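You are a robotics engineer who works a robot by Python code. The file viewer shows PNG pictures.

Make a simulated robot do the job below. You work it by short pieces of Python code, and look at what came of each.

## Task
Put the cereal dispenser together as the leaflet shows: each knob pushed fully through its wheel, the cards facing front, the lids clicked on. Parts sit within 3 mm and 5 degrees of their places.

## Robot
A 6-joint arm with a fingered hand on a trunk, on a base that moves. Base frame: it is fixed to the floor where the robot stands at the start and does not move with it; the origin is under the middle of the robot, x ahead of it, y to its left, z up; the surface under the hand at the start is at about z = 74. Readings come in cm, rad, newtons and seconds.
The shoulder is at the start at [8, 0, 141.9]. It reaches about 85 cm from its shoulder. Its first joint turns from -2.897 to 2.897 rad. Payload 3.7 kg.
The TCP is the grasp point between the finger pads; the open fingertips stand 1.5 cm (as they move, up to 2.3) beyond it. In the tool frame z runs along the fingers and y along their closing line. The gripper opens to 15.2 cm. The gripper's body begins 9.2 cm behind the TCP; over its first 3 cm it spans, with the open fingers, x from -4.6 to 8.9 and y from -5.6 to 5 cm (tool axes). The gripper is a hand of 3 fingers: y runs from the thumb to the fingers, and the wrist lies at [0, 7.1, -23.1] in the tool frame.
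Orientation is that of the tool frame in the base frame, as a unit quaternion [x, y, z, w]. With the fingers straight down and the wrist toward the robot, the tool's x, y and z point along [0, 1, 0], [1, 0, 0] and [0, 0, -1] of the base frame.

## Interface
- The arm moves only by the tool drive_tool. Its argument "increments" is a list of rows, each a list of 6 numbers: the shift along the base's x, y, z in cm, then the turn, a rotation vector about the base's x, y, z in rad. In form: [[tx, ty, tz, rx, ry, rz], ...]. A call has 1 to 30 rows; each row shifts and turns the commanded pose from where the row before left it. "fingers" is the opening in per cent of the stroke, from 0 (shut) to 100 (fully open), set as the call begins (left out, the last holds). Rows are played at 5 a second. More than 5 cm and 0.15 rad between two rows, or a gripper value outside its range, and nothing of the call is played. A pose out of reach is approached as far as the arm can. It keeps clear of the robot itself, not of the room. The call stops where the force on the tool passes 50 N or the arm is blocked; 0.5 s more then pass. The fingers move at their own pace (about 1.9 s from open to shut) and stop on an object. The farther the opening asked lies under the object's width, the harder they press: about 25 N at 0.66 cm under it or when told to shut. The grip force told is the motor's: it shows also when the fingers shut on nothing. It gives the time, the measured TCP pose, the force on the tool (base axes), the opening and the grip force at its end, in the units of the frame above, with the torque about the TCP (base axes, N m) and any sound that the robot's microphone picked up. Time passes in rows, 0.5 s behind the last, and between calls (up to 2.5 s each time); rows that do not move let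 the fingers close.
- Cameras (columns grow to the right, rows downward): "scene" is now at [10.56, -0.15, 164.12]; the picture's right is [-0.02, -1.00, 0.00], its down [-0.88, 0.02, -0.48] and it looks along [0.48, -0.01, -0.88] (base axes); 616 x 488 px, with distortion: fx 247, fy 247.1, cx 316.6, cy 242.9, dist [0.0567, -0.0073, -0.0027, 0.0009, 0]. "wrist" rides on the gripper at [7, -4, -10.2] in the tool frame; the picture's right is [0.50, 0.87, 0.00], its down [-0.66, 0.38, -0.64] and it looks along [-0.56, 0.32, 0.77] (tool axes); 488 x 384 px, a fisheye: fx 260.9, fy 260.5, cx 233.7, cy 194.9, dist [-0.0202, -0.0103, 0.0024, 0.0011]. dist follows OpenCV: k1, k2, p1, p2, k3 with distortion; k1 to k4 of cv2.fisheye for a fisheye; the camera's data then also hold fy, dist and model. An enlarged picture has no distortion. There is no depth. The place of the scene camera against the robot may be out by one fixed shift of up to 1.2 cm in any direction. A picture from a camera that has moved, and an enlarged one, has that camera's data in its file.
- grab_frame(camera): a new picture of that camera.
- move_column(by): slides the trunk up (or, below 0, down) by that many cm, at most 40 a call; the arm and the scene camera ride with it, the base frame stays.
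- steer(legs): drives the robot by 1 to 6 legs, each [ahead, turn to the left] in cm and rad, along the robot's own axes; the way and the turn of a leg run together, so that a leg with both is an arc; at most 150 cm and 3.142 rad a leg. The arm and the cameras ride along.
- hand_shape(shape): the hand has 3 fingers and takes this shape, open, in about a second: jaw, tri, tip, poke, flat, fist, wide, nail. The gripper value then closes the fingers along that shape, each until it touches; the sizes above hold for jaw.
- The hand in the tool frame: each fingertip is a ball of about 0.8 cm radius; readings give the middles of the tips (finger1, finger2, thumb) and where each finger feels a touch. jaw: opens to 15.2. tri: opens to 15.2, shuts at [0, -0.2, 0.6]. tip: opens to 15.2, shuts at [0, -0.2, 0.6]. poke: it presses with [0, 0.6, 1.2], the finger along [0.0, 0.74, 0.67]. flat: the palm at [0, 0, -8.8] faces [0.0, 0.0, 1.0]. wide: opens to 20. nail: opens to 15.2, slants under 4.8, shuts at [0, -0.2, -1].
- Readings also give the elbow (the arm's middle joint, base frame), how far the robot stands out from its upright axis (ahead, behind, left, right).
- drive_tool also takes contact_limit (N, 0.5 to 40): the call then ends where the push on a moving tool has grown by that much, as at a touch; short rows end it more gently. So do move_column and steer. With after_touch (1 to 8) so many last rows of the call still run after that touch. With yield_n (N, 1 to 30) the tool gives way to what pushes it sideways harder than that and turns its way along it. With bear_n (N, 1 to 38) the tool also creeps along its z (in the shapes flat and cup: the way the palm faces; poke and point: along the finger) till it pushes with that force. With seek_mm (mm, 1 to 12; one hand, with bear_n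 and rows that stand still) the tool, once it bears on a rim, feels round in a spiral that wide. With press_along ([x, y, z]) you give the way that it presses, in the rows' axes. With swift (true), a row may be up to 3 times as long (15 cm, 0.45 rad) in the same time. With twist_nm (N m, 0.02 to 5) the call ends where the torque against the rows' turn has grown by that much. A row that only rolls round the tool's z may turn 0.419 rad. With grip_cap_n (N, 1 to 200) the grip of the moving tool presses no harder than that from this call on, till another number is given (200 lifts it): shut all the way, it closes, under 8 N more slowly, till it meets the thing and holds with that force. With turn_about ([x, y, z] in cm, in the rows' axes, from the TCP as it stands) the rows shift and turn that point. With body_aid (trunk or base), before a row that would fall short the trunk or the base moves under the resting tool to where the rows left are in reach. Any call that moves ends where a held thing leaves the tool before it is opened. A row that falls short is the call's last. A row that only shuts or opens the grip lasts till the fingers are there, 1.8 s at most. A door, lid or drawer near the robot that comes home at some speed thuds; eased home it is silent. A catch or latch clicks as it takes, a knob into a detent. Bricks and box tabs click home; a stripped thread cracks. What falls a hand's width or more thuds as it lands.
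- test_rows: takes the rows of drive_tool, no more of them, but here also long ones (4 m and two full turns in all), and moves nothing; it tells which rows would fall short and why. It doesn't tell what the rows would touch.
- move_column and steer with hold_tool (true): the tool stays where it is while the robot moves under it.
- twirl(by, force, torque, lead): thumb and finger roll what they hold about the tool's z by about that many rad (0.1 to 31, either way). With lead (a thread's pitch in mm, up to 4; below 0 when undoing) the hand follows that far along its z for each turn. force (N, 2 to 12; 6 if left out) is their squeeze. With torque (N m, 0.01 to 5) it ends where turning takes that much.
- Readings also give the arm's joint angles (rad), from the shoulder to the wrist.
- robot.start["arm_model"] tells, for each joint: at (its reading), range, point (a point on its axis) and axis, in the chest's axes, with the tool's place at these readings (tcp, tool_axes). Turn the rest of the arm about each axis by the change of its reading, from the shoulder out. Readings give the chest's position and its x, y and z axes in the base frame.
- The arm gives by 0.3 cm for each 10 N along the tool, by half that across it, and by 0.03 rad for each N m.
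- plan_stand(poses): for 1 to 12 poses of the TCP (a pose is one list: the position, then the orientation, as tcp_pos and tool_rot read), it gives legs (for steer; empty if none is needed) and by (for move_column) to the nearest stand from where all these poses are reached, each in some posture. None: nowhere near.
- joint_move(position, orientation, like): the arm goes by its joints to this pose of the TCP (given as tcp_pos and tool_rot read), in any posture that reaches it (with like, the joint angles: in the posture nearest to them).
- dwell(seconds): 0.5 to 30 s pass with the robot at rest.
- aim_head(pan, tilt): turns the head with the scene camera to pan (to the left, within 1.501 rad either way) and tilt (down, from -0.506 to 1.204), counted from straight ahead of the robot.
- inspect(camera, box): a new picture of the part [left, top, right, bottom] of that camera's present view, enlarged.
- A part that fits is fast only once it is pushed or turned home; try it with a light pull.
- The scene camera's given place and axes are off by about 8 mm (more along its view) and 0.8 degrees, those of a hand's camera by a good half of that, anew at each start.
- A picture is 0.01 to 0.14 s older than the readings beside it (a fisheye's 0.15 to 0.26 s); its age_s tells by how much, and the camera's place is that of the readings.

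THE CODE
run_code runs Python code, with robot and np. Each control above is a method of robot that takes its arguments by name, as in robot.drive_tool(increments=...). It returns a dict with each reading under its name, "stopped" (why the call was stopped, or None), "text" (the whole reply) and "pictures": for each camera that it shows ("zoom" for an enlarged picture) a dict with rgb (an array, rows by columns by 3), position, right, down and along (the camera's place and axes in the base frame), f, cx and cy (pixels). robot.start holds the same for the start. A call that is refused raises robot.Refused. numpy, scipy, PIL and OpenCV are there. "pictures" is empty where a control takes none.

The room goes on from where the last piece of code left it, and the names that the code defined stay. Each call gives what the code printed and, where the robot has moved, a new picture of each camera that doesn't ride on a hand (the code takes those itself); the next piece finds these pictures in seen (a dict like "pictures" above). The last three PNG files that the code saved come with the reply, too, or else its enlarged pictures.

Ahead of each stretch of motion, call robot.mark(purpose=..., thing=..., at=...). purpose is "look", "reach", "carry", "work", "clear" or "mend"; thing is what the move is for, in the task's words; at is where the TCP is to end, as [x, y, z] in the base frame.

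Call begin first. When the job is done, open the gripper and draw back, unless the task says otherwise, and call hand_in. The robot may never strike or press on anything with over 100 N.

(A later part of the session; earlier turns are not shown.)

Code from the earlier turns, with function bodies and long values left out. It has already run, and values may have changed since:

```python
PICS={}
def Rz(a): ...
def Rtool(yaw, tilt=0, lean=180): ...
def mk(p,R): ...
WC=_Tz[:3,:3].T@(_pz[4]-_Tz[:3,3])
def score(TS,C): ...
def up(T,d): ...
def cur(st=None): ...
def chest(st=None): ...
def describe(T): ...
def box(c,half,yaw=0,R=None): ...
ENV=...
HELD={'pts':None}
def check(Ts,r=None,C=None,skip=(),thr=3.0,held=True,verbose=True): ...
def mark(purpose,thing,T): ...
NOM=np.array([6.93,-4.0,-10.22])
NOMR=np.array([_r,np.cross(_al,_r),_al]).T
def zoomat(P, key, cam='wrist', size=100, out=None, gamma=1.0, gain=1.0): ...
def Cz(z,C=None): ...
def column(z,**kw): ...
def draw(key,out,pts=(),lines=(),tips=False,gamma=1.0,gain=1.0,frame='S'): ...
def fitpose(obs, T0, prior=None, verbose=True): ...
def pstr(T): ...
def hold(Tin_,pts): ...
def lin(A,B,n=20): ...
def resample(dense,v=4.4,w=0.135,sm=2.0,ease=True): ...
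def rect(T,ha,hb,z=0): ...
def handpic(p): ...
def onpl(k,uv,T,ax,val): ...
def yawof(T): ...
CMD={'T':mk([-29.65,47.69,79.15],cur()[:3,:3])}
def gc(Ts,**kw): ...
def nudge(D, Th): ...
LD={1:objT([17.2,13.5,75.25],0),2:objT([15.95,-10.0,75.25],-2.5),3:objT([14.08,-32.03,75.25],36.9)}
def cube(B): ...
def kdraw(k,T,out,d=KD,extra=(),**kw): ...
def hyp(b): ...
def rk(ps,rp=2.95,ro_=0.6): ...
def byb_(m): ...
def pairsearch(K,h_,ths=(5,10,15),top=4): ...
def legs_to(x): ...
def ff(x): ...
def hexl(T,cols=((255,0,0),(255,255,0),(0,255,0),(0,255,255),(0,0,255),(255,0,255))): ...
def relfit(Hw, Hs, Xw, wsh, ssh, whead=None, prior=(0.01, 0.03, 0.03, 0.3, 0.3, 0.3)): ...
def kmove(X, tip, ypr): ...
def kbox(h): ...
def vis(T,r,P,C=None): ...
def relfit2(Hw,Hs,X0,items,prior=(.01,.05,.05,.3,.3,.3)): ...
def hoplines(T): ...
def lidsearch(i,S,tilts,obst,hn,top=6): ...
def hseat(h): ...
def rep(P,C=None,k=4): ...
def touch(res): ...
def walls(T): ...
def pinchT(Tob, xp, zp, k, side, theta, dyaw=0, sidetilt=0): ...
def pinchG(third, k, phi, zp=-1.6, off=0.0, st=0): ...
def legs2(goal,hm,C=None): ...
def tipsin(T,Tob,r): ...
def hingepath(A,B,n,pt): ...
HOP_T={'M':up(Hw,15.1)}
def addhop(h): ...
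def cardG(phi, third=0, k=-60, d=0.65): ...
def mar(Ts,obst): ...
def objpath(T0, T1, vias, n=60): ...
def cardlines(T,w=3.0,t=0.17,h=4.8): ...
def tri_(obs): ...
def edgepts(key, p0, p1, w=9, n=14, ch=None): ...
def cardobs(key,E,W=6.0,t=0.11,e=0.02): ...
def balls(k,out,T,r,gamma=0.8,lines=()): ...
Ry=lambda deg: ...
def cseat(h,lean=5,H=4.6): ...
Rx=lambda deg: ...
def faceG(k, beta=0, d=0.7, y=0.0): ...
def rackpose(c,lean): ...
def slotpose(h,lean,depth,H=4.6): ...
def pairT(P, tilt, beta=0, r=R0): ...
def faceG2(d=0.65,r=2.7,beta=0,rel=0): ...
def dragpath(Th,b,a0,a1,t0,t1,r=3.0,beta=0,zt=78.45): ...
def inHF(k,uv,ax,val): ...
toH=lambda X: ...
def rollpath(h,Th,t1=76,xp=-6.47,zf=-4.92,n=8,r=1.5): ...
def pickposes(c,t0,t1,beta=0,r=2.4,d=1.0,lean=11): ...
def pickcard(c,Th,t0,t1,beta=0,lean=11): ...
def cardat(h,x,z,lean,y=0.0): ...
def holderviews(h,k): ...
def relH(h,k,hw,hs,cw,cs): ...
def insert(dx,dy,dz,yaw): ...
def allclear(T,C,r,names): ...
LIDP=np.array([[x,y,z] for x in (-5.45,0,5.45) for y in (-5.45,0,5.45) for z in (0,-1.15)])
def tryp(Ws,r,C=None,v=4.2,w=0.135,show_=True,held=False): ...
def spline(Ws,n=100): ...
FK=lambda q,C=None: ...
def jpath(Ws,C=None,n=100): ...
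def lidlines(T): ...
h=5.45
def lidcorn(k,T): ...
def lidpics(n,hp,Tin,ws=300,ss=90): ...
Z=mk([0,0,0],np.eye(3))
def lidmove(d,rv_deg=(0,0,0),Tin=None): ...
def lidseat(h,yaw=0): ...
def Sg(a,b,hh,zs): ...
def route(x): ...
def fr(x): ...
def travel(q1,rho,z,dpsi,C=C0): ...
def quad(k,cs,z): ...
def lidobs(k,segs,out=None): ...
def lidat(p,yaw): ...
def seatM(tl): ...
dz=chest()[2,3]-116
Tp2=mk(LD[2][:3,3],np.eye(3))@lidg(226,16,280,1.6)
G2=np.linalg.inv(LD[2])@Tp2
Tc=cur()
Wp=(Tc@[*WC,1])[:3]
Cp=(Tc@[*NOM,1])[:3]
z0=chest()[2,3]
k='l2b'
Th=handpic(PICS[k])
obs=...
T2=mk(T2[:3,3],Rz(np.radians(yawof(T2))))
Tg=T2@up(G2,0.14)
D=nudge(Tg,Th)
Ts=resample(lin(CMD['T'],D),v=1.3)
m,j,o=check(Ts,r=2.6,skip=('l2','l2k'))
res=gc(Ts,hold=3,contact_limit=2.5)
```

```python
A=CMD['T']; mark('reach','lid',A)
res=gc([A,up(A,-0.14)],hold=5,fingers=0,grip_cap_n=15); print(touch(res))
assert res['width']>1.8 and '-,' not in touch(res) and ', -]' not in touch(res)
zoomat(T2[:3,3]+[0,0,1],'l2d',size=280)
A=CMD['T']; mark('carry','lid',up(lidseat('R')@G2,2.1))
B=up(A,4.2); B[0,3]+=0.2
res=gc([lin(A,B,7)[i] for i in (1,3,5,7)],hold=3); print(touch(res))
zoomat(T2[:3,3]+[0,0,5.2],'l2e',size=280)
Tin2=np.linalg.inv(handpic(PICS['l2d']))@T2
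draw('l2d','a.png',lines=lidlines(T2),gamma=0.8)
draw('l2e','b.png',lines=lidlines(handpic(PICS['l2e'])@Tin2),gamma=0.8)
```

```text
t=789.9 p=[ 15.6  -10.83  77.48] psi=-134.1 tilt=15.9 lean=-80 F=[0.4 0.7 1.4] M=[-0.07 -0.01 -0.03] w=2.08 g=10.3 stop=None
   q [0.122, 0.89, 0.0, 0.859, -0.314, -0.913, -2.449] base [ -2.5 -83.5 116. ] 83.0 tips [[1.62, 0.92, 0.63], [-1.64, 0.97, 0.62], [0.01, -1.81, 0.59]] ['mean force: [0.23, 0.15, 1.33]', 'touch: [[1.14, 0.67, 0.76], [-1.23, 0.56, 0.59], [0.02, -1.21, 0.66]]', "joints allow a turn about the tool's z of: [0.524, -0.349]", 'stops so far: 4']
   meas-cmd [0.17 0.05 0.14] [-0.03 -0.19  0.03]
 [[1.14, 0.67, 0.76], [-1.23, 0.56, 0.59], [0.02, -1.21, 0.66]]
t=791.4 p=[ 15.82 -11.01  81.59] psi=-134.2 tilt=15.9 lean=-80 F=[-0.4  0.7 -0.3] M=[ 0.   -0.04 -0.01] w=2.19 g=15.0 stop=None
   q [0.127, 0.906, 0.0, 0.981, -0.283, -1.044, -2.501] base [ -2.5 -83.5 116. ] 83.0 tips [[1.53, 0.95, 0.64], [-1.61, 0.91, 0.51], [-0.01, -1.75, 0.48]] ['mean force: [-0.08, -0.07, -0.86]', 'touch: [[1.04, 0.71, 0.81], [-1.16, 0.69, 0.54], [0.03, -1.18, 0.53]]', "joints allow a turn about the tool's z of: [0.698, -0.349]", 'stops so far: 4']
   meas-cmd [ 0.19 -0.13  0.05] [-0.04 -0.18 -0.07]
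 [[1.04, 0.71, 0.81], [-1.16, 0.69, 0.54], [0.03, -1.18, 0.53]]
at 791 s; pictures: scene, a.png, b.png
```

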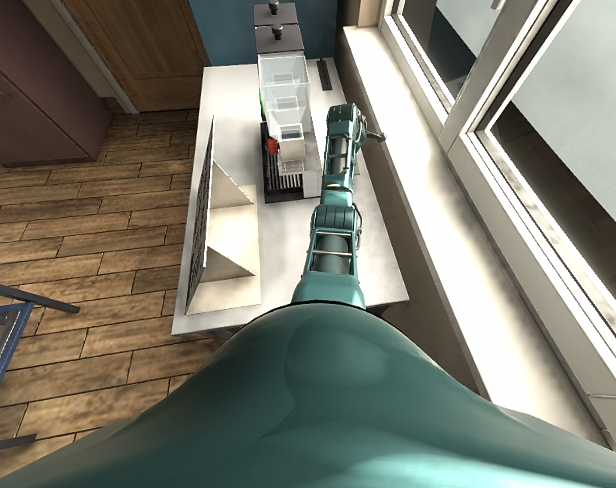

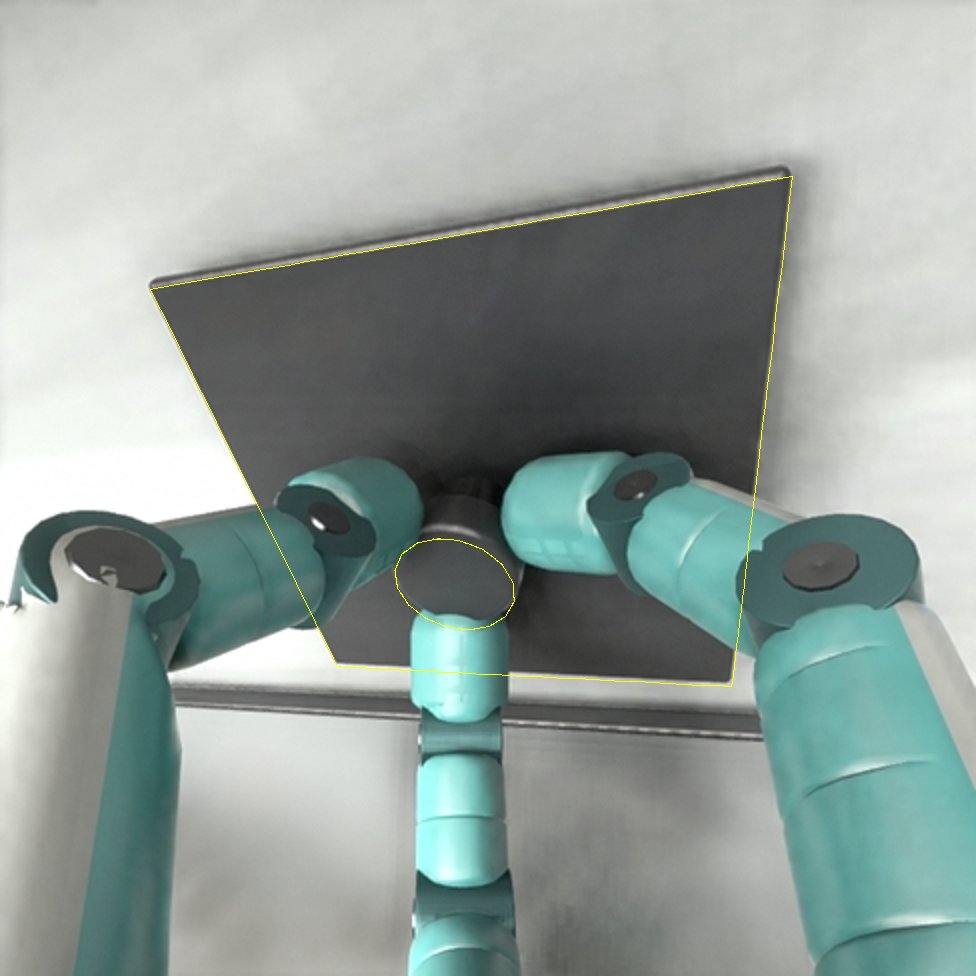

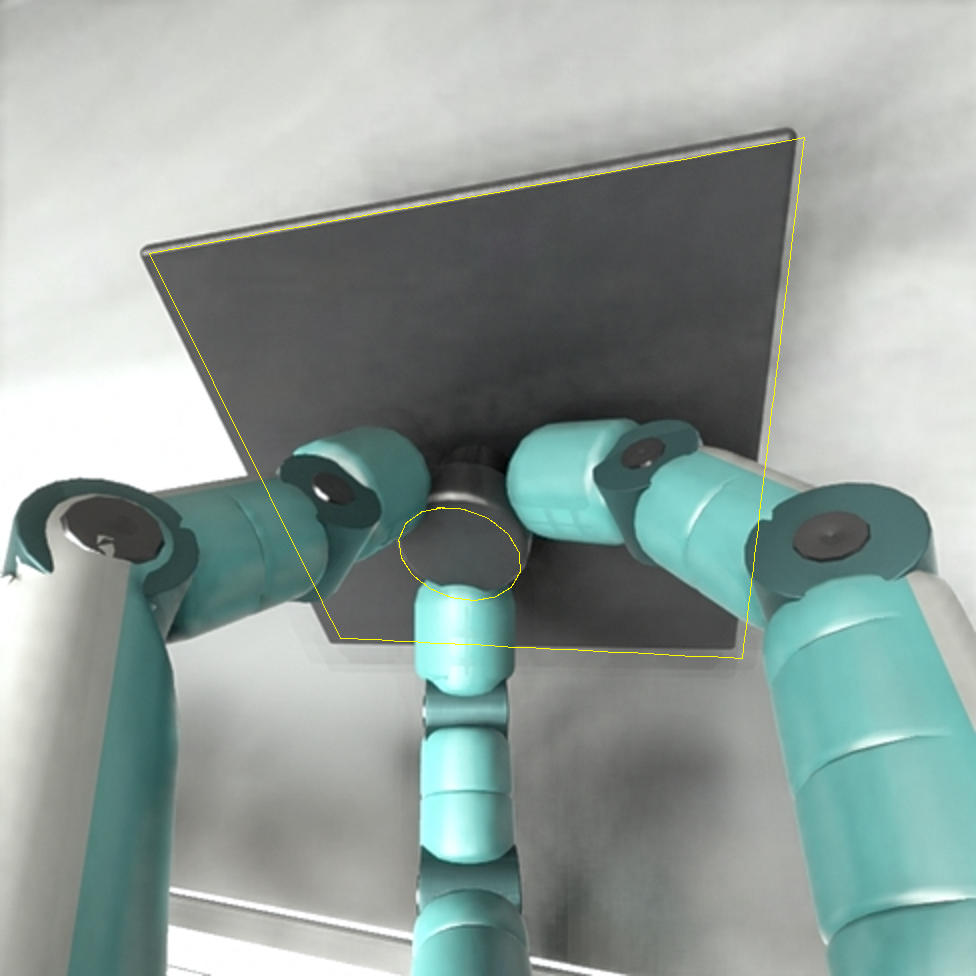

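```python
EL={'top':[[h,h,0],[h,-h,0]],'left':[[h,h,0],[-h,h,0]],'right':[[h,-h,0],[-h,-h,0]],'bot':[[-h,h,0],[-h,-h,0]]}
k='l2e'
obs=[(k,np.array([797,127.]),[h,-h,0]),(k,np.array([137,247.]),[h,h,0]),(k,np.array([330,644.]),[-h,h,0]),(k,np.array([736,650.]),[-h,-h,0]),
     (k,np.array([247,475.]),EL['left']),(k,np.array([758,455.]),EL['right'])]
Tb=fitpose(obs,up(T2,4.2),prior=[.3,.3,1,3,3,3])
k='l2d'
obs=[(k,np.array([791,164.]),[h,-h,0]),(k,np.array([147,279.]),[h,h,0]),(k,np.array([337,665.]),[-h,h,0]),(k,np.array([731,682.]),[-h,-h,0]),
     (k,np.array([257,505.]),EL['left']),(k,np.array([753,490.]),EL['right'])]
Ta=fitpose(obs,T2,prior=[.3,.3,1,3,3,3])
Tin2=np.linalg.inv(handpic(PICS['l2e']))@Tb; hold(Tin2,LIDP); G2=np.linalg.inv(Tin2)
for n in ('l2','l2k'): ENV.pop(n,None)
Tq=lidseat('R')@G2; print(describe(Tq),[round(score(up(Tq,d),Cz(140))[0],2) for d in (0,3,6)])
dz=24
check([up(cur(),d) for d in np.linspace(0,dz,13)],C=[up(chest(),d) for d in np.linspace(0,dz,13)],r=1.85,thr=5)
Tt=up(CMD['T'],dz); D=up(Tq,2.1)
Ws=[Tt,mk(Tt[:3,3]+[-1.2,-0.3,7.0],Tt[:3,:3]),mk([9,-12,116.4],D[:3,:3]),mk([3,-12.8,115.2],D[:3,:3]),D]
Ts,m,j,o=tryp(Ws,1.85,held=True,C=up(chest(),dz),v=3)
```

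```text
fit p=[ 15.72 -10.78  79.27] yaw=-2.41 pitch=1.14 roll=3.10 res [0.6, 0.8, 0.6, 0.8, 0.4, 0.3] sd deg [0.56 0.39 0.19] cm [0.02 0.02 0.04]
fit p=[ 15.49 -10.84  75.31] yaw=-1.86 pitch=0.40 roll=0.26 res [0.7, 1.6, 2.2, 0.3, 0.3, 0.3] sd deg [0.54 0.4  0.19] cm [0.02 0.02 0.04]
p=[ -0.23 -13.08 111.8 ] psi=-132.4 tilt=12.8 lean=-80 [np.float64(0.57), np.float64(0.5), np.float64(0.45)]
n=13 min margin 0.41 at 12 q=[ 0.125  0.909  0.     0.977 -0.285 -1.044 -2.499] maxjump 0.00 end q=[ 0.125  0.909  0.     0.977 -0.285 -1.044 -2.499] clear: {'table*': (3.78, 'held', 0), 'base*': (3.56, 'held', 0), 'top': (2.09, 'fing1', 1), 'back': (2.04, 'fing1', 0), 'back*': (2.46, 'held', 0), 'sill': (2.17, 'cam', 0), 'TR': (2.38, 'wrist', 0), 'top*': (2.47, 'held', 4)}
n=10 min margin 0.44 at 0 q=[ 0.122  0.923  0.     1.009 -0.277 -1.088 -2.509] maxjump 0.08 end q=[-0.172  0.928  0.     1.292 -0.455 -1.483 -2.423] clear: {'TR*': (1.13, 'held', 9), 'lidM*': (1.77, 'held', 9), 'TM*': (2.1, 'held', 9), 'TR': (2.69, 'fing0', 9)}
   p=[ 15.59 -10.92 107.2 ] psi=-134.2 tilt=16.1 lean=-80 0.44 [ 0.12  0.92  0.    1.01 -0.28 -1.09 -2.51]
   p=[ 14.4  -11.18 112.55] psi=-134.1 tilt=16.0 lean=-80 0.46 [ 0.1   0.97  0.    1.12 -0.27 -1.25 -2.54]
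   p=[ 10.3  -11.81 116.06] psi=-132.7 tilt=13.3 lean=-80 0.45 [ 0.03  1.01  0.    1.19 -0.32 -1.4  -2.55]
   p=[  4.92 -12.57 115.9 ] psi=-132.3 tilt=12.5 lean=-80 0.5 [-0.07  0.98  0.    1.26 -0.39 -1.47 -2.51]
   p=[  0.54 -13.02 114.21] psi=-132.4 tilt=12.8 lean=-80 0.52 [-0.16  0.93  0.    1.29 -0.45 -1.48 -2.44]
   p=[ -0.23 -13.08 113.9 ] psi=-132.4 tilt=12.7 lean=-80 0.52 [-0.17  0.93  0.    1.29 -0.46 -1.48 -2.42]
at 791 s; pictures: none, as the robot has not moved
```

```python
mark('carry','lid',D)
z0=chest()[2,3]; res=column(140); CMD['T']=up(CMD['T'],chest()[2,3]-z0)
assert not res['stopped'] and res['width']>1.8
Tt=CMD['T']
Ws=[Tt,mk(Tt[:3,3]+[-1.2,-0.3,7.0],Tt[:3,:3]),mk([9,-12,116.4],D[:3,:3]),mk([3,-12.8,115.2],D[:3,:3]),D]
Ts,m,j,o=tryp(Ws,1.85,held=True,v=3,show_=False)
assert m>0.1 and j<0.3 and all(v[0]>0.9 for v in o.values())
res=gc(Ts,hold=4); print(touch(res))
REF=[(a,b,(255,0,0)) for a,b in [l[:2] for l in rect(HOP_T['R'],5.25,5.25)+rect(lidseat('M'),5.45,5.45)]]
zoomat([0.7,-12.9,110.5],'l2f',size=290)
draw('l2f','a.png',lines=lidlines(handpic(PICS['l2f'])@Tin2)+REF)
zoomat([1,-13,110.3],'l2fs',cam='scene',size=90)
draw('l2fs','b.png',lines=lidlines(cur()@Tin2)+REF)
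print(pstr(handpic(PICS['l2f'])@Tin2),pstr(cur()@Tin2))
```

```text
t=795.0 p=[ 15.79 -10.93 105.27] psi=-134.2 tilt=15.9 lean=-80 F=[ 0.5  0.3 -1. ] M=[-0.03 -0.02  0.01] w=2.19 g=15.2 stop=None
   q [0.126, 0.906, 0.0, 0.976, -0.284, -1.04, -2.499] base [ -2.5 -83.4 140. ] 83.0 tips [[1.53, 0.95, 0.64], [-1.61, 0.91, 0.51], [-0.01, -1.75, 0.48]] ['touch: [[1.13, 0.7, 0.81], [-1.21, 0.64, 0.44], [0.02, -1.19, 0.45]]', 'stops so far: 4']
n=10 min margin 0.44 at 0 q=[ 0.124  0.922  0.     1.012 -0.275 -1.089 -2.511] maxjump 0.08 end q=[-0.171  0.928  0.     1.296 -0.454 -1.486 -2.425] clear: {'TR*': (1.13, 'held', 9), 'lidM*': (1.77, 'held', 9), 'TM*': (2.1, 'held', 9), 'TR': (2.69, 'fing0', 9)}
t=797.8 p=[ -0.07 -13.29 113.96] psi=-132.4 tilt=12.6 lean=-81 F=[-0.2  0.  -0.6] M=[-0.02 -0.04  0.03] w=2.2 g=14.9 stop=None
   q [-0.168, 0.922, 0.0, 1.309, -0.454, -1.491, -2.435] base [ -2.6 -83.4 140. ] 83.0 tips [[1.53, 0.95, 0.64], [-1.61, 0.91, 0.51], [-0.01, -1.75, 0.48]] ['mean force: [0.11, 0.16, -0.78]', 'touch: [[0.97, 0.74, 0.79], [-1.2, 0.69, 0.53], [-0.02, -1.15, 0.5]]', "joints allow a turn about the tool's z of: [1.222, -0.524]", 'stops so far: 4']
   meas-cmd [ 0.16 -0.21  0.06] [-0.12 -0.25 -0.01]
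 [[0.97, 0.74, 0.79], [-1.2, 0.69, 0.53], [-0.02, -1.15, 0.5]]
p=[ -0.02 -13.2  111.72] yaw=-0.56 pitch=-0.12 roll=-0.03 p=[ -0.13 -13.13 111.76] yaw=-0.76 pitch=-0.25 roll=-0.12
at 798 s; pictures: scene, a.png, b.png
```

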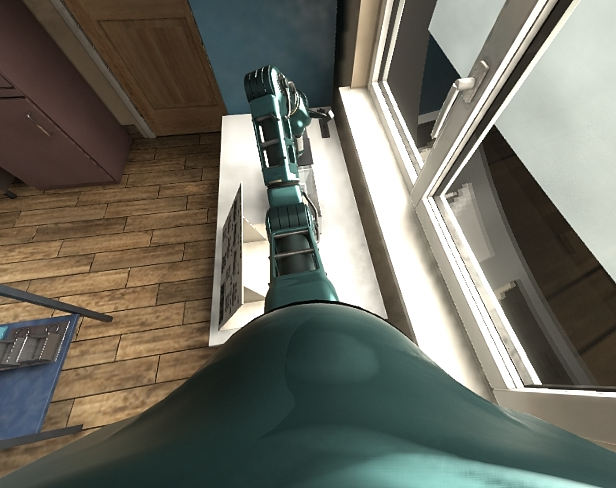

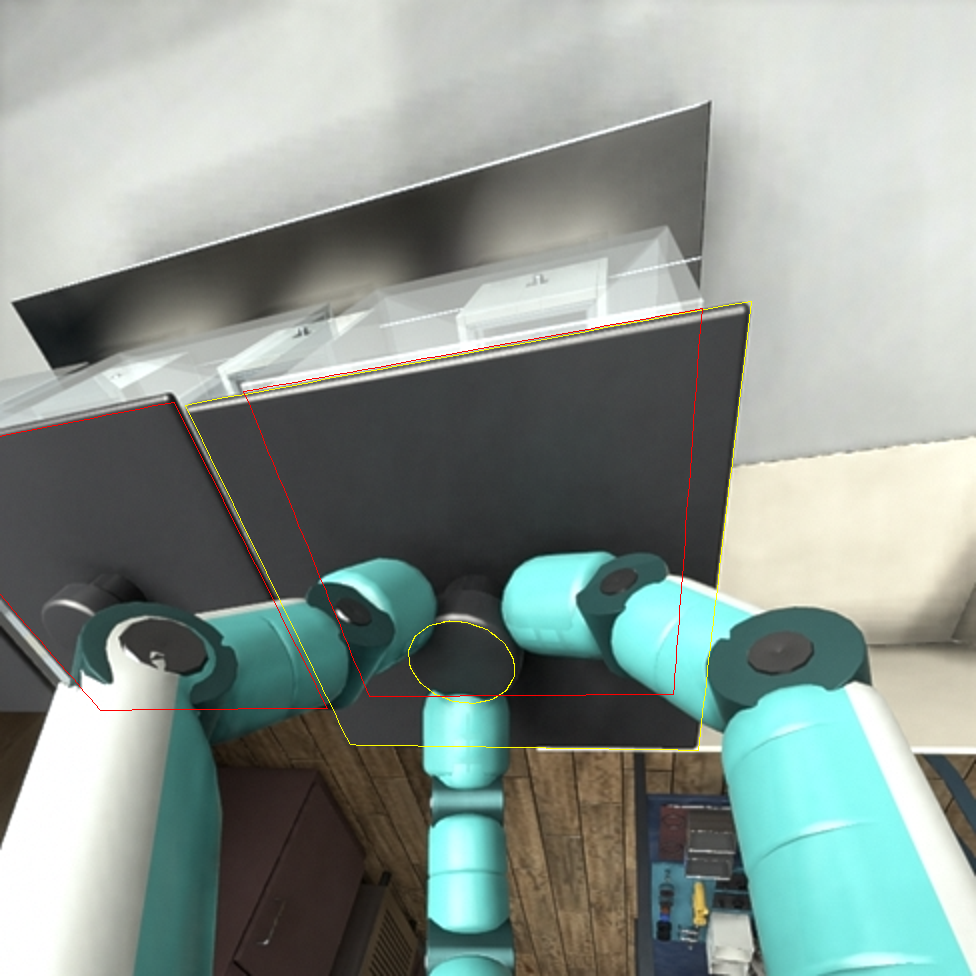

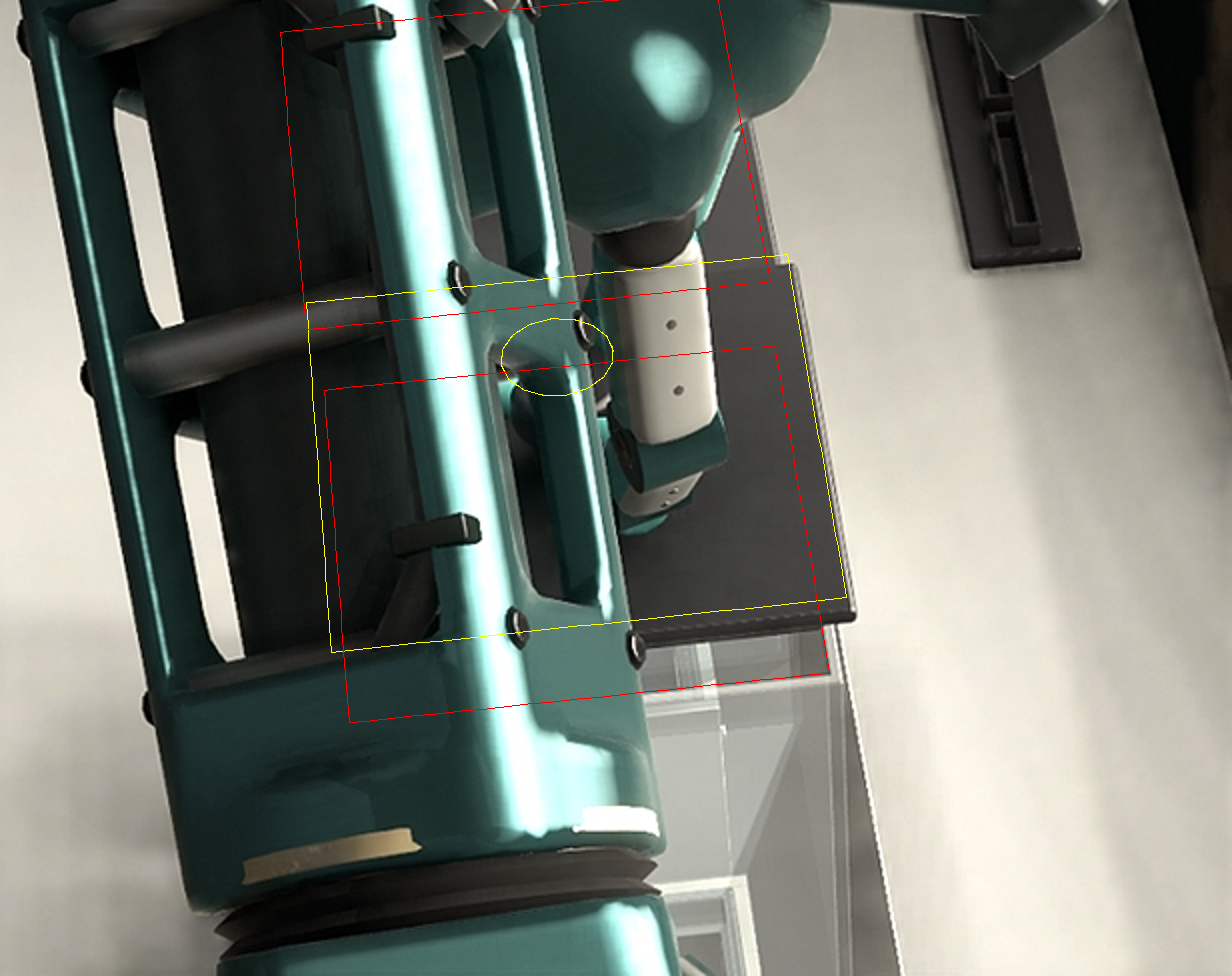

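```python
a1=tri_([('l2fs',(856,610)),('l2f',(751,302))]); a2=tri_([('l2fs',(841,681)),('l2f',(703,298))]); a3=tri_([('l2fs',(797,262)),('l2f',(186,405))]); print(a1,a2,a3,a1[0]-a2[0])
Tl=handpic(PICS['l2f'])@Tin2
print([(Tl@[*onpl('l2f',u,Tl,2,0),1])[:3].round(2) for u in ((186,405),(751,302))])
for z in (109.2,109.35): print('R rl',onpl('l2f',(242,381),Z,2,z),'R rr',onpl('l2f',(703,298),Z,2,z),'lidM rr',onpl('l2f',(174,393),Z,2,z+0.32))
print('scene', onpl('l2fs',(856,610),Z,2,a1[0][2]), onpl('l2fs',(797,262),Z,2,a1[0][2]),onpl('l2fs',(841,681),Z,2,a2[0][2]))
```

```text
(array([  5.37, -18.75, 111.54]), [0.06, 0.06]) (array([  5.06, -18.28, 109.09]), [0.05, 0.05]) (array([  5.54,  -7.88, 111.71]), [0.08, 0.08]) [ 0.31 -0.47  2.45]
[array([  5.48,  -7.82, 111.73]), array([  5.36, -18.7 , 111.74])]
R rl [  5.23  -7.75 109.2 ] R rr [  5.03 -18.26 109.2 ] lidM rr [  5.33  -5.97 109.52]
R rl [  5.26  -7.84 109.35] R rr [  5.07 -18.24 109.35] lidM rr [  5.36  -6.09 109.67]
scene [  5.43 -18.77 111.54] [  5.61  -7.75 111.54] [  5.11 -18.3  109.09]
at 798 s; pictures: none, as the robot has not moved
```

```python
c0=(cur()@Tin2)[:3,3].copy()
D1=lidmove([-0.06,0.2,-1.0],(0,0,-0.3)); D2=up(D1,-1.5)
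mark('carry','lid',D2)
res=gc(resample(lin(CMD['T'],D1),v=0.5,ease=False)+resample(lin(D1,D2),v=0.2,ease=False),hold=3,contact_limit=3); print(touch(res))
print('moved',((cur()@Tin2)[:3,3]-c0).round(2),pstr(cur()@Tin2))
zoomat([0.7,-12.9,109.5],'l2g',size=300)
draw('l2g','a.png',lines=lidlines(handpic(PICS['l2g'])@Tin2))
zoomat([1,-13,110.3],'l2gs',cam='scene',size=90); draw('l2gs','b.png')
```

```text
t=800.4 p=[ -0.01 -12.97 111.99] psi=-132.7 tilt=12.5 lean=-82 F=[ 0.9 -0.3 -0.9] M=[-0.05  0.03  0.02] w=2.18 g=14.6 stop=stopped in row 11: the force on the tool changed by as much as was asked; the commanded pose now lies on the row's line, as far along as the tool got
   q [-0.171, 0.902, 0.0, 1.269, -0.464, -1.443, -2.402] base [ -2.6 -83.4 140. ] 83.0 tips [[1.53, 0.95, 0.64], [-1.61, 0.91, 0.51], [-0.01, -1.75, 0.48]] ['touch: [[1.0, 0.69, 0.81], [-1.24, 0.76, 0.5], [0.04, -1.23, 0.51]]', "joints allow a turn about the tool's z of: [1.222, -0.524]", 'heard: snap', 'stops so far: 4', "stopped in row 11: the force on the tool changed by as much as was asked; the commanded pose now lies on the row's line, as far along as the tool got"]
   meas-cmd [ 0.28 -0.09  0.59] [-0.15 -0.33 -0.03]
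 [[1.0, 0.69, 0.81], [-1.24, 0.76, 0.5], [0.04, -1.23, 0.51]]
moved [ 0.06  0.32 -1.97] p=[ -0.06 -12.81 109.79] yaw=-1.08 pitch=-0.33 roll=-0.14
at 800 s; pictures: scene, a.png, b.png
```

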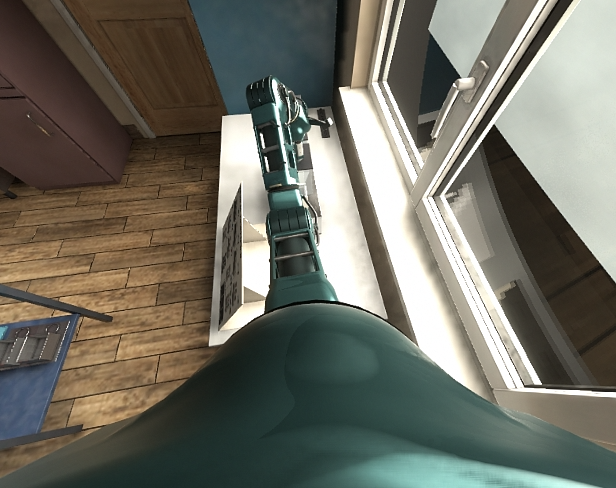

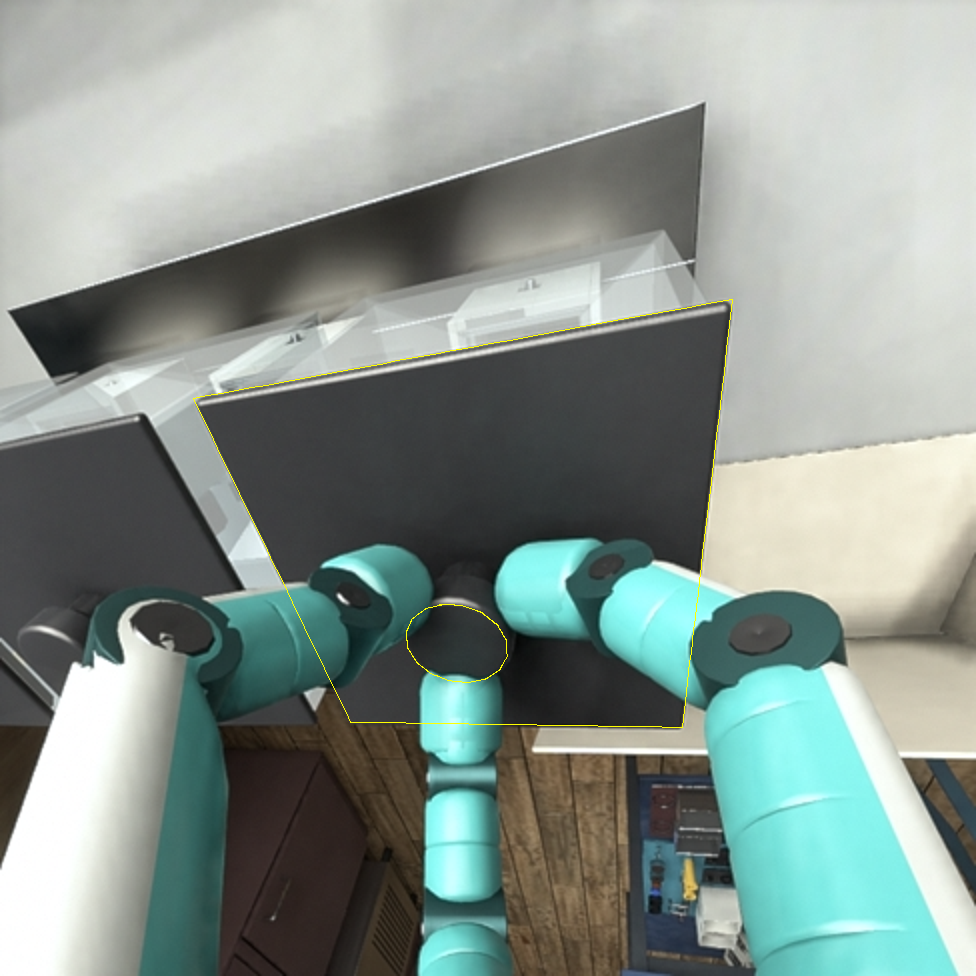

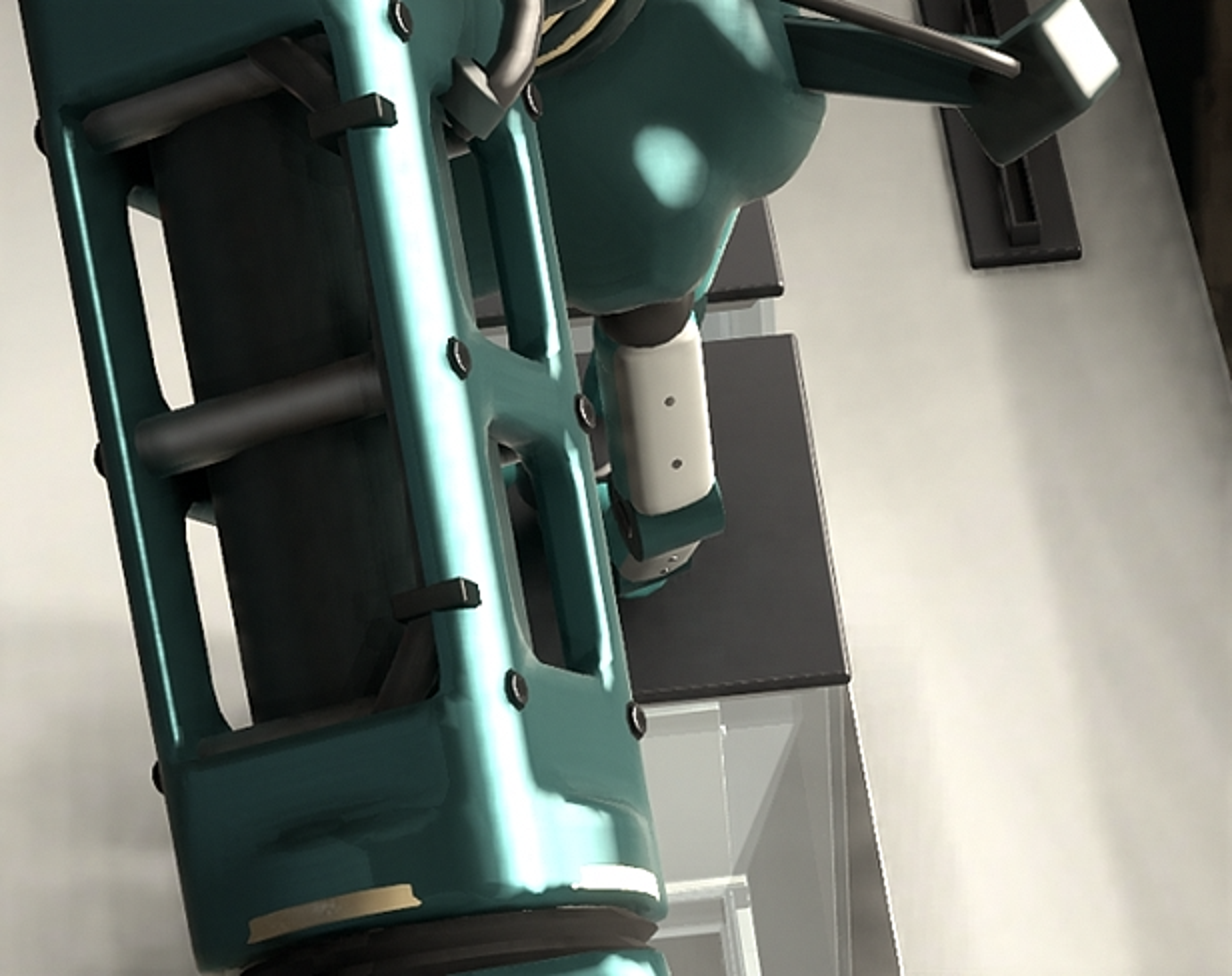

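```python
Tseat=cur().copy(); CMD['T']=Tseat
mark('work','lid',Tseat)
res=gc([up(Tseat,-0.1*i) for i in range(1,5)],hold=2,contact_limit=8); print(pstr(cur()@Tin2))
res=gc([up(Tseat,-0.2),up(Tseat,0.0),up(Tseat,0.06),up(Tseat,0.11)],hold=4); print(touch(res), pstr(cur()@Tin2))
```

```text
t=801.8 p=[ -0.01 -13.   111.94] psi=-132.7 tilt=12.8 lean=-82 F=[-0.3  0.2  4.3] M=[-0.08  0.01 -0.02] w=2.24 g=15.2 stop=None
   q [-0.171, 0.897, 0.0, 1.271, -0.464, -1.436, -2.398] base [ -2.6 -83.5 140. ] 83.0 tips [[1.53, 0.95, 0.64], [-1.61, 0.91, 0.51], [-0.01, -1.75, 0.48]] ['mean force: [0.37, -0.29, 4.42]', 'touch: [[0.99, 0.7, 0.8], [-1.21, 0.74, 0.52], [0.01, -1.21, 0.4]]', "joints allow a turn about the tool's z of: [1.222, -0.524]", 'stops so far: 4']
   meas-cmd [-0.   -0.03  0.35] [0.25 0.06 0.  ]
p=[ -0.07 -12.83 109.74] yaw=-1.08 pitch=-0.26 roll=0.11
t=803.5 p=[ -0.04 -12.94 112.03] psi=-132.7 tilt=12.5 lean=-81 F=[ 0.6  0.5 -3.2] M=[-0.06 -0.01  0.  ] w=2.19 g=14.9 stop=None
   q [-0.171, 0.902, 0.0, 1.271, -0.464, -1.445, -2.402] base [ -2.6 -83.4 139.9] 83.0 tips [[1.53, 0.95, 0.64], [-1.61, 0.91, 0.51], [-0.01, -1.75, 0.48]] ['mean force: [-0.21, -0.44, -3.06]', 'touch: [[1.01, 0.72, 0.85], [-1.18, 0.69, 0.53], [0.0, -1.2, 0.48]]', "joints allow a turn about the tool's z of: [1.222, -0.524]", 'stops so far: 4']
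   meas-cmd [-0.03  0.02 -0.07] [-0.09  0.14  0.02]
 [[1.01, 0.72, 0.85], [-1.18, 0.69, 0.53], [0.0, -1.2, 0.48]] p=[ -0.1  -12.79 109.83] yaw=-1.07 pitch=-0.19 roll=-0.23
at 804 s; pictures: scene
```

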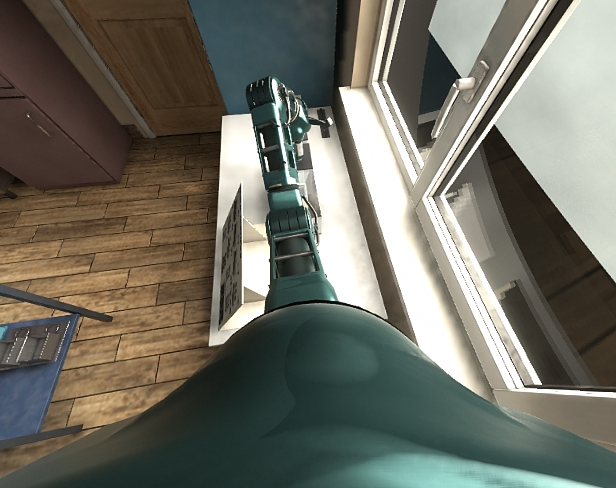

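```python
HELD['pts']=None
ENV['lidR']=box([-0.2,-12.92,109.45],[5.45,5.45,0.2]); ENV['lidRk']=box([-0.2,-12.92,110.75],[1.25,1.25,1.15])
A=up(Tseat,-0.02)
Rel=[A,up(A,0.3),up(A,1.1),up(A,2.4)]
Tend=mk([-21,-29,117],Rtool(205,26,270))
Ws=[Rel[-1],mk(A[:3,3]+[-3.5,-2.5,5.6],Rtool(224,15,277)),mk([-12,-22,118.3],Rtool(214,21,273)),Tend]
Tsw,m,j,o=tryp(Ws,2.7,v=3.6)
check(Rel+Tsw,r=2.7,thr=9)
cp=(Tend@[*NOM,1])[:3]; Rc=Tend[:3,:3]@NOMR; print(cp.round(1))
for P in ([-6.3,-12.9,103],[-6.3,12,103],[-7,-13,90],[0,12,110]):
    q=(np.array(P)-cp)@Rc; print(P,np.degrees(np.arctan2(q[:2],q[2])).round(0))
```

```text
n=10 min margin 0.01 at 9 q=[-0.774  0.718  0.     1.84  -1.112 -1.999 -1.992] maxjump 0.11 end q=[-0.774  0.718  0.     1.84  -1.112 -1.999 -1.992] clear: {'lidRk': (2.46, 'fing0', 0)}
   p=[ -1.18 -13.78 115.68] psi=-133.8 tilt=13.4 lean=-82 0.46 [-0.19  0.94  0.    1.35 -0.49 -1.55 -2.42]
   p=[ -5.81 -17.2  118.33] psi=-138.6 tilt=16.7 lean=-84 0.29 [-0.31  0.89  0.    1.56 -0.61 -1.72 -2.35]
   p=[-10.89 -21.14 118.41] psi=-144.7 tilt=20.3 lean=-87 0.17 [-0.45  0.82  0.    1.72 -0.78 -1.83 -2.24]
   p=[-15.95 -25.08 117.8 ] psi=-150.1 tilt=23.3 lean=-88 0.09 [-0.61  0.76  0.    1.81 -0.95 -1.92 -2.13]
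   p=[-20.24 -28.41 117.12] psi=-154.2 tilt=25.6 lean=-90 0.02 [-0.75  0.72  0.    1.84 -1.09 -1.99 -2.01]
   p=[-21. -29. 117.] psi=-155.0 tilt=26.0 lean=-90 0.01 [-0.77  0.72  0.    1.84 -1.11 -2.   -1.99]
n=14 min margin 0.01 at 13 q=[-0.774  0.718  0.     1.84  -1.112 -1.999 -1.992] maxjump 0.11 end q=[-0.774  0.718  0.     1.84  -1.112 -1.999 -1.992] clear: {'TM': (4.88, 'fing2', 0), 'TR': (0.59, 'fing0', 0), 'cardR': (6.47, 'fing1', 0), 'lidM': (4.64, 'fing2', 0), 'lidMk': (7.92, 'fing2', 0), 'lidR': (0.36, 'fing0', 0), 'lidRk': (0.26, 'fing2', 0)}
[-14.4 -37.6 124.2]
[-6.3, -12.9, 103] [-33. -39.]
[-6.3, 12, 103] [-40. -22.]
[-7, -13, 90] [-18. -43.]
[0, 12, 110] [-50. -24.]
at 804 s; pictures: none, as the robot has not moved
```

```python
best=[]
for p in ([-19,-24,116],[-21,-24,115],[-22,-20,115],[-24,-22,114],[-19,-27,115]):
  for ps in range(160,225,10):
    for tl in (20,26,32,38):
      for ln in range(240,320,10):
        T=mk(p,Rtool(ps,tl,ln)); m,q=score(T,chest())
        if m<0.12: continue
        cp=(T@[*NOM,1])[:3]; Rc=T[:3,:3]@NOMR
        if cp[0]>-12: continue
        e=0
        for P in ([-6.3,-12.9,103],[-6.3,12,103],[-7,-13,90],[0,12,110]):
            qq=(np.array(P)-cp)@Rc; an=np.degrees(np.arctan2(qq[:2],qq[2])); e=max(e,abs(an[0])/50,abs(an[1])/41)
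        best.append((round(e+abs(ps-228)/400+tl/400,2),round(e,2),p,ps,tl,ln,round(m,2),cp.round(0).tolist()))
for b in sorted(best)[:8]: print(b)
```

```text
(np.float64(0.96), np.float64(0.82), [-19, -27, 115], 210, 38, 240, np.float64(0.25), [-15.0, -36.0, 123.0])
(np.float64(0.96), np.float64(0.85), [-19, -27, 115], 220, 38, 240, np.float64(0.35), [-15.0, -35.0, 124.0])
(np.float64(0.99), np.float64(0.82), [-19, -27, 115], 200, 38, 240, np.float64(0.15), [-16.0, -37.0, 122.0])
(np.float64(0.99), np.float64(0.87), [-19, -24, 116], 210, 32, 240, np.float64(0.23), [-15.0, -33.0, 125.0])
(np.float64(1.0), np.float64(0.87), [-19, -27, 115], 210, 32, 240, np.float64(0.19), [-15.0, -36.0, 124.0])
(np.float64(1.01), np.float64(0.87), [-19, -24, 116], 210, 38, 240, np.float64(0.29), [-15.0, -33.0, 124.0])
(np.float64(1.01), np.float64(0.89), [-19, -24, 116], 220, 38, 240, np.float64(0.38), [-15.0, -32.0, 125.0])
(np.float64(1.01), np.float64(0.91), [-19, -24, 116], 220, 32, 240, np.float64(0.32), [-14.0, -32.0, 125.0])
at 804 s; pictures: none, as the robot has not moved
```

```python
Tend=mk([-19.5,-27,116],Rtool(217,35,243))
Ws=[Rel[-1],mk(A[:3,3]+[-3.5,-2.5,5.6],Rtool(225,17,268)),mk([-11.5,-21,118.2],Rtool(221,26,252)),Tend]
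Tsw,m,j,o=tryp(Ws,2.7,v=3.6,show_=False)
assert m>0.1 and j<0.3 and all(v[0]>2 for v in o.values())
mark('clear','lid',Tend)
res=gc([A])
res=gc(Rel+Tsw,r=2.8,hold=3); print(touch(res))
zoomat([-2,-6,98],'fin1',cam='scene',size=170); draw('fin1','a.png')
zoomat([-5,-3,99],'fin2',size=210); draw('fin2','b.png')
zoomat([-6.3,-3,103],'fin3',size=130); draw('fin3','c.png',lines=sum([cardlines(HOP_T[x]@mk([-6.02,0.03,-4.14],np.eye(3)),t=.2,h=4.3) for x in 'LMR'],[]))
```

```text
n=9 min margin 0.28 at 8 q=[-0.835  0.653  0.     1.716 -1.299 -1.725 -2.094] maxjump 0.13 end q=[-0.835  0.653  0.     1.716 -1.299 -1.725 -2.094] clear: {'lidRk': (2.5, 'fing0', 0)}
t=803.9 p=[ -0.04 -12.95 112.04] psi=-132.7 tilt=12.5 lean=-81 F=[ 0.2  0.3 -2.6] M=[-0.05  0.   -0.01] w=2.19 g=14.7 stop=None
   q [-0.171, 0.902, 0.0, 1.272, -0.464, -1.445, -2.402] base [ -2.6 -83.4 139.9] 83.0 tips [[1.53, 0.95, 0.64], [-1.61, 0.91, 0.51], [-0.01, -1.75, 0.48]] ['touch: [[0.99, 0.67, 0.83], [-1.27, 0.72, 0.48], [-0.01, -1.19, 0.52]]', "joints allow a turn about the tool's z of: [1.222, -0.524]", 'stops so far: 4']
   meas-cmd [-0.02  0.01  0.07] [-0.09  0.14  0.02]
t=808.2 p=[-19.58 -27.04 116.08] psi=-143.0 tilt=35.2 lean=-117 F=[ 0.4  0.3 -0.1] M=[ 0.   -0.01 -0.01] w=4.02 g=0.0 stop=None
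   q [-0.838, 0.649, 0.0, 1.716, -1.299, -1.724, -2.087] base [ -2.6 -83.6 140. ] 83.0 tips [[2.5, 1.45, 0.64], [-2.39, 1.29, 0.58], [0.04, -2.84, 0.61]] ['mean force: [-0.19, -0.22, 0.22]', "joints allow a turn about the tool's z of: [0.349, -0.873]", 'stops so far: 4']
   meas-cmd [-0.08 -0.04  0.08] [0.29 0.11 0.11]
no touch
at 808 s; pictures: scene, a.png, b.png, c.png
```

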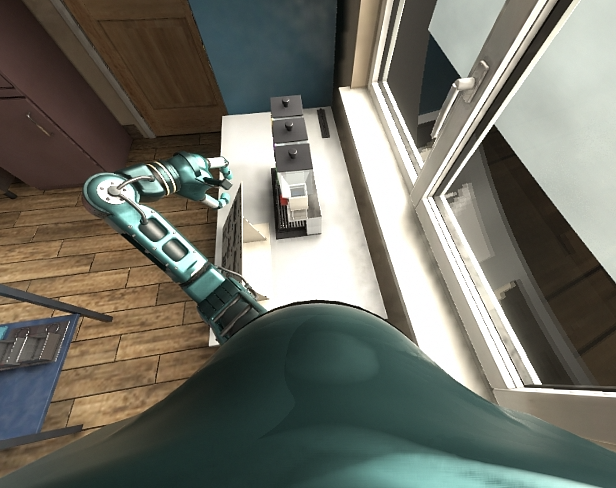

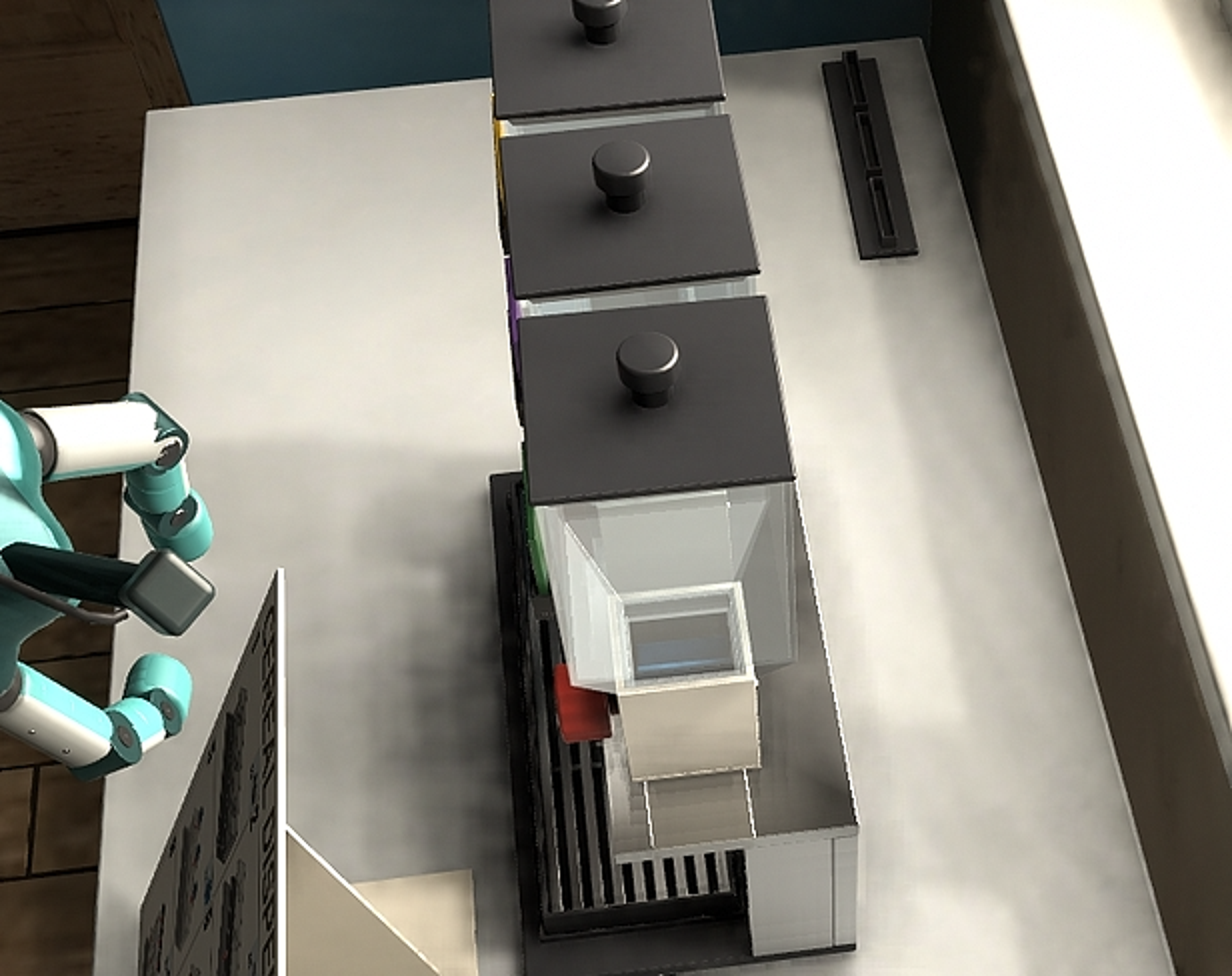

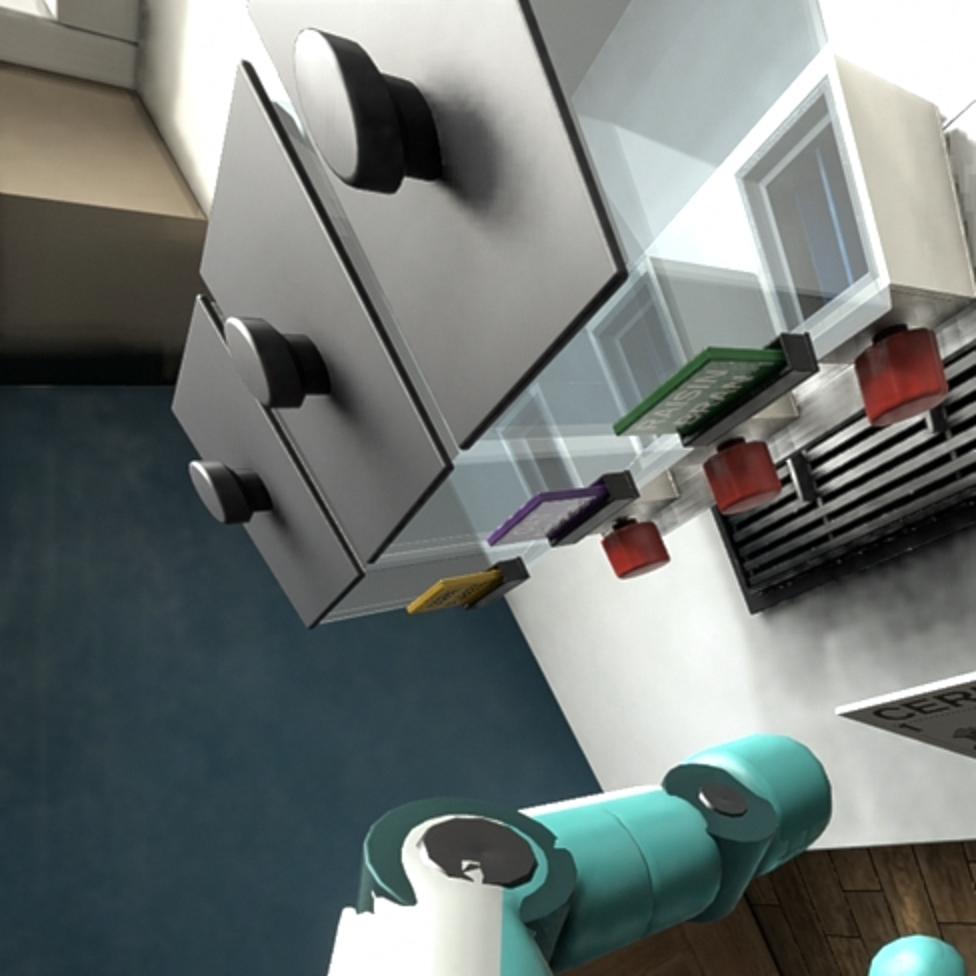

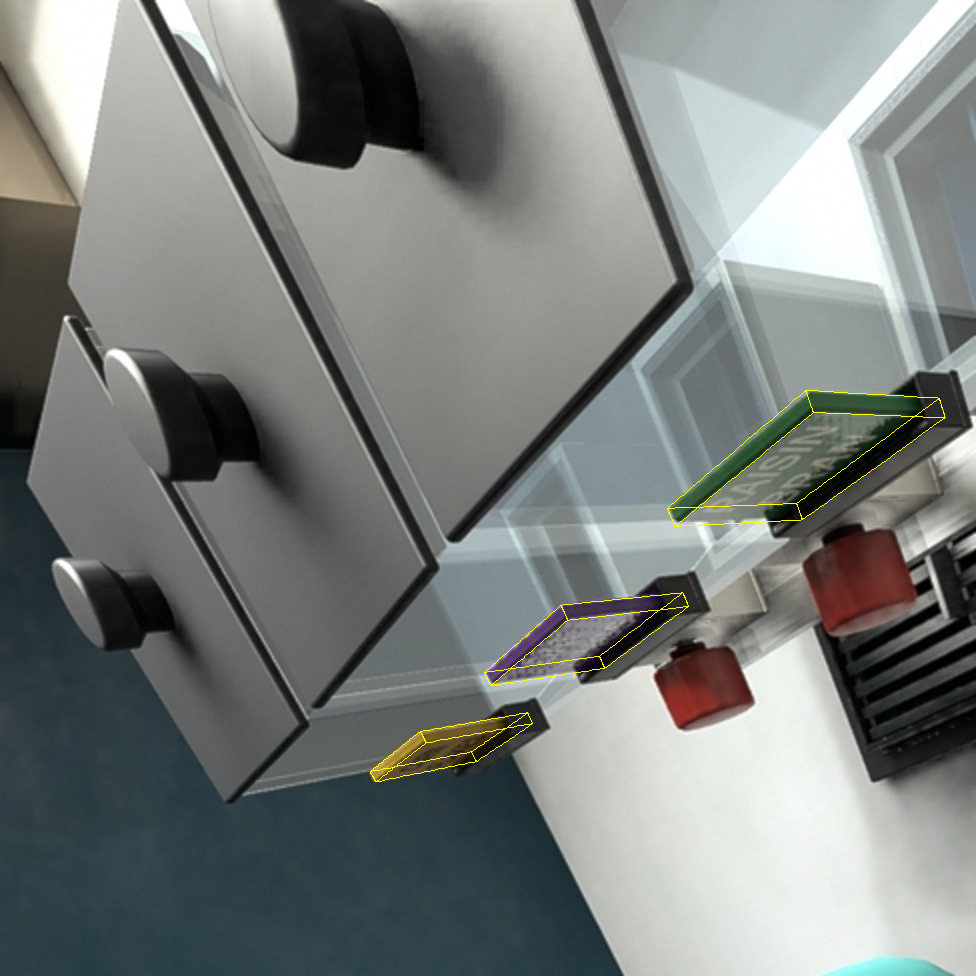

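```python
zoomat([-5,-5,90.2],'fin4',size=90); draw('fin4','a.png',gamma=0.75)
zoomat([-3,-13,90.2],'fin5',cam='scene',size=50); draw('fin5','b.png',gamma=0.85)
zoomat([-0.3,-1.5,109.6],'fin6',cam='scene',size=112); draw('fin6','c.png')
```

```text
at 808 s; pictures: a.png, b.png, c.png
```

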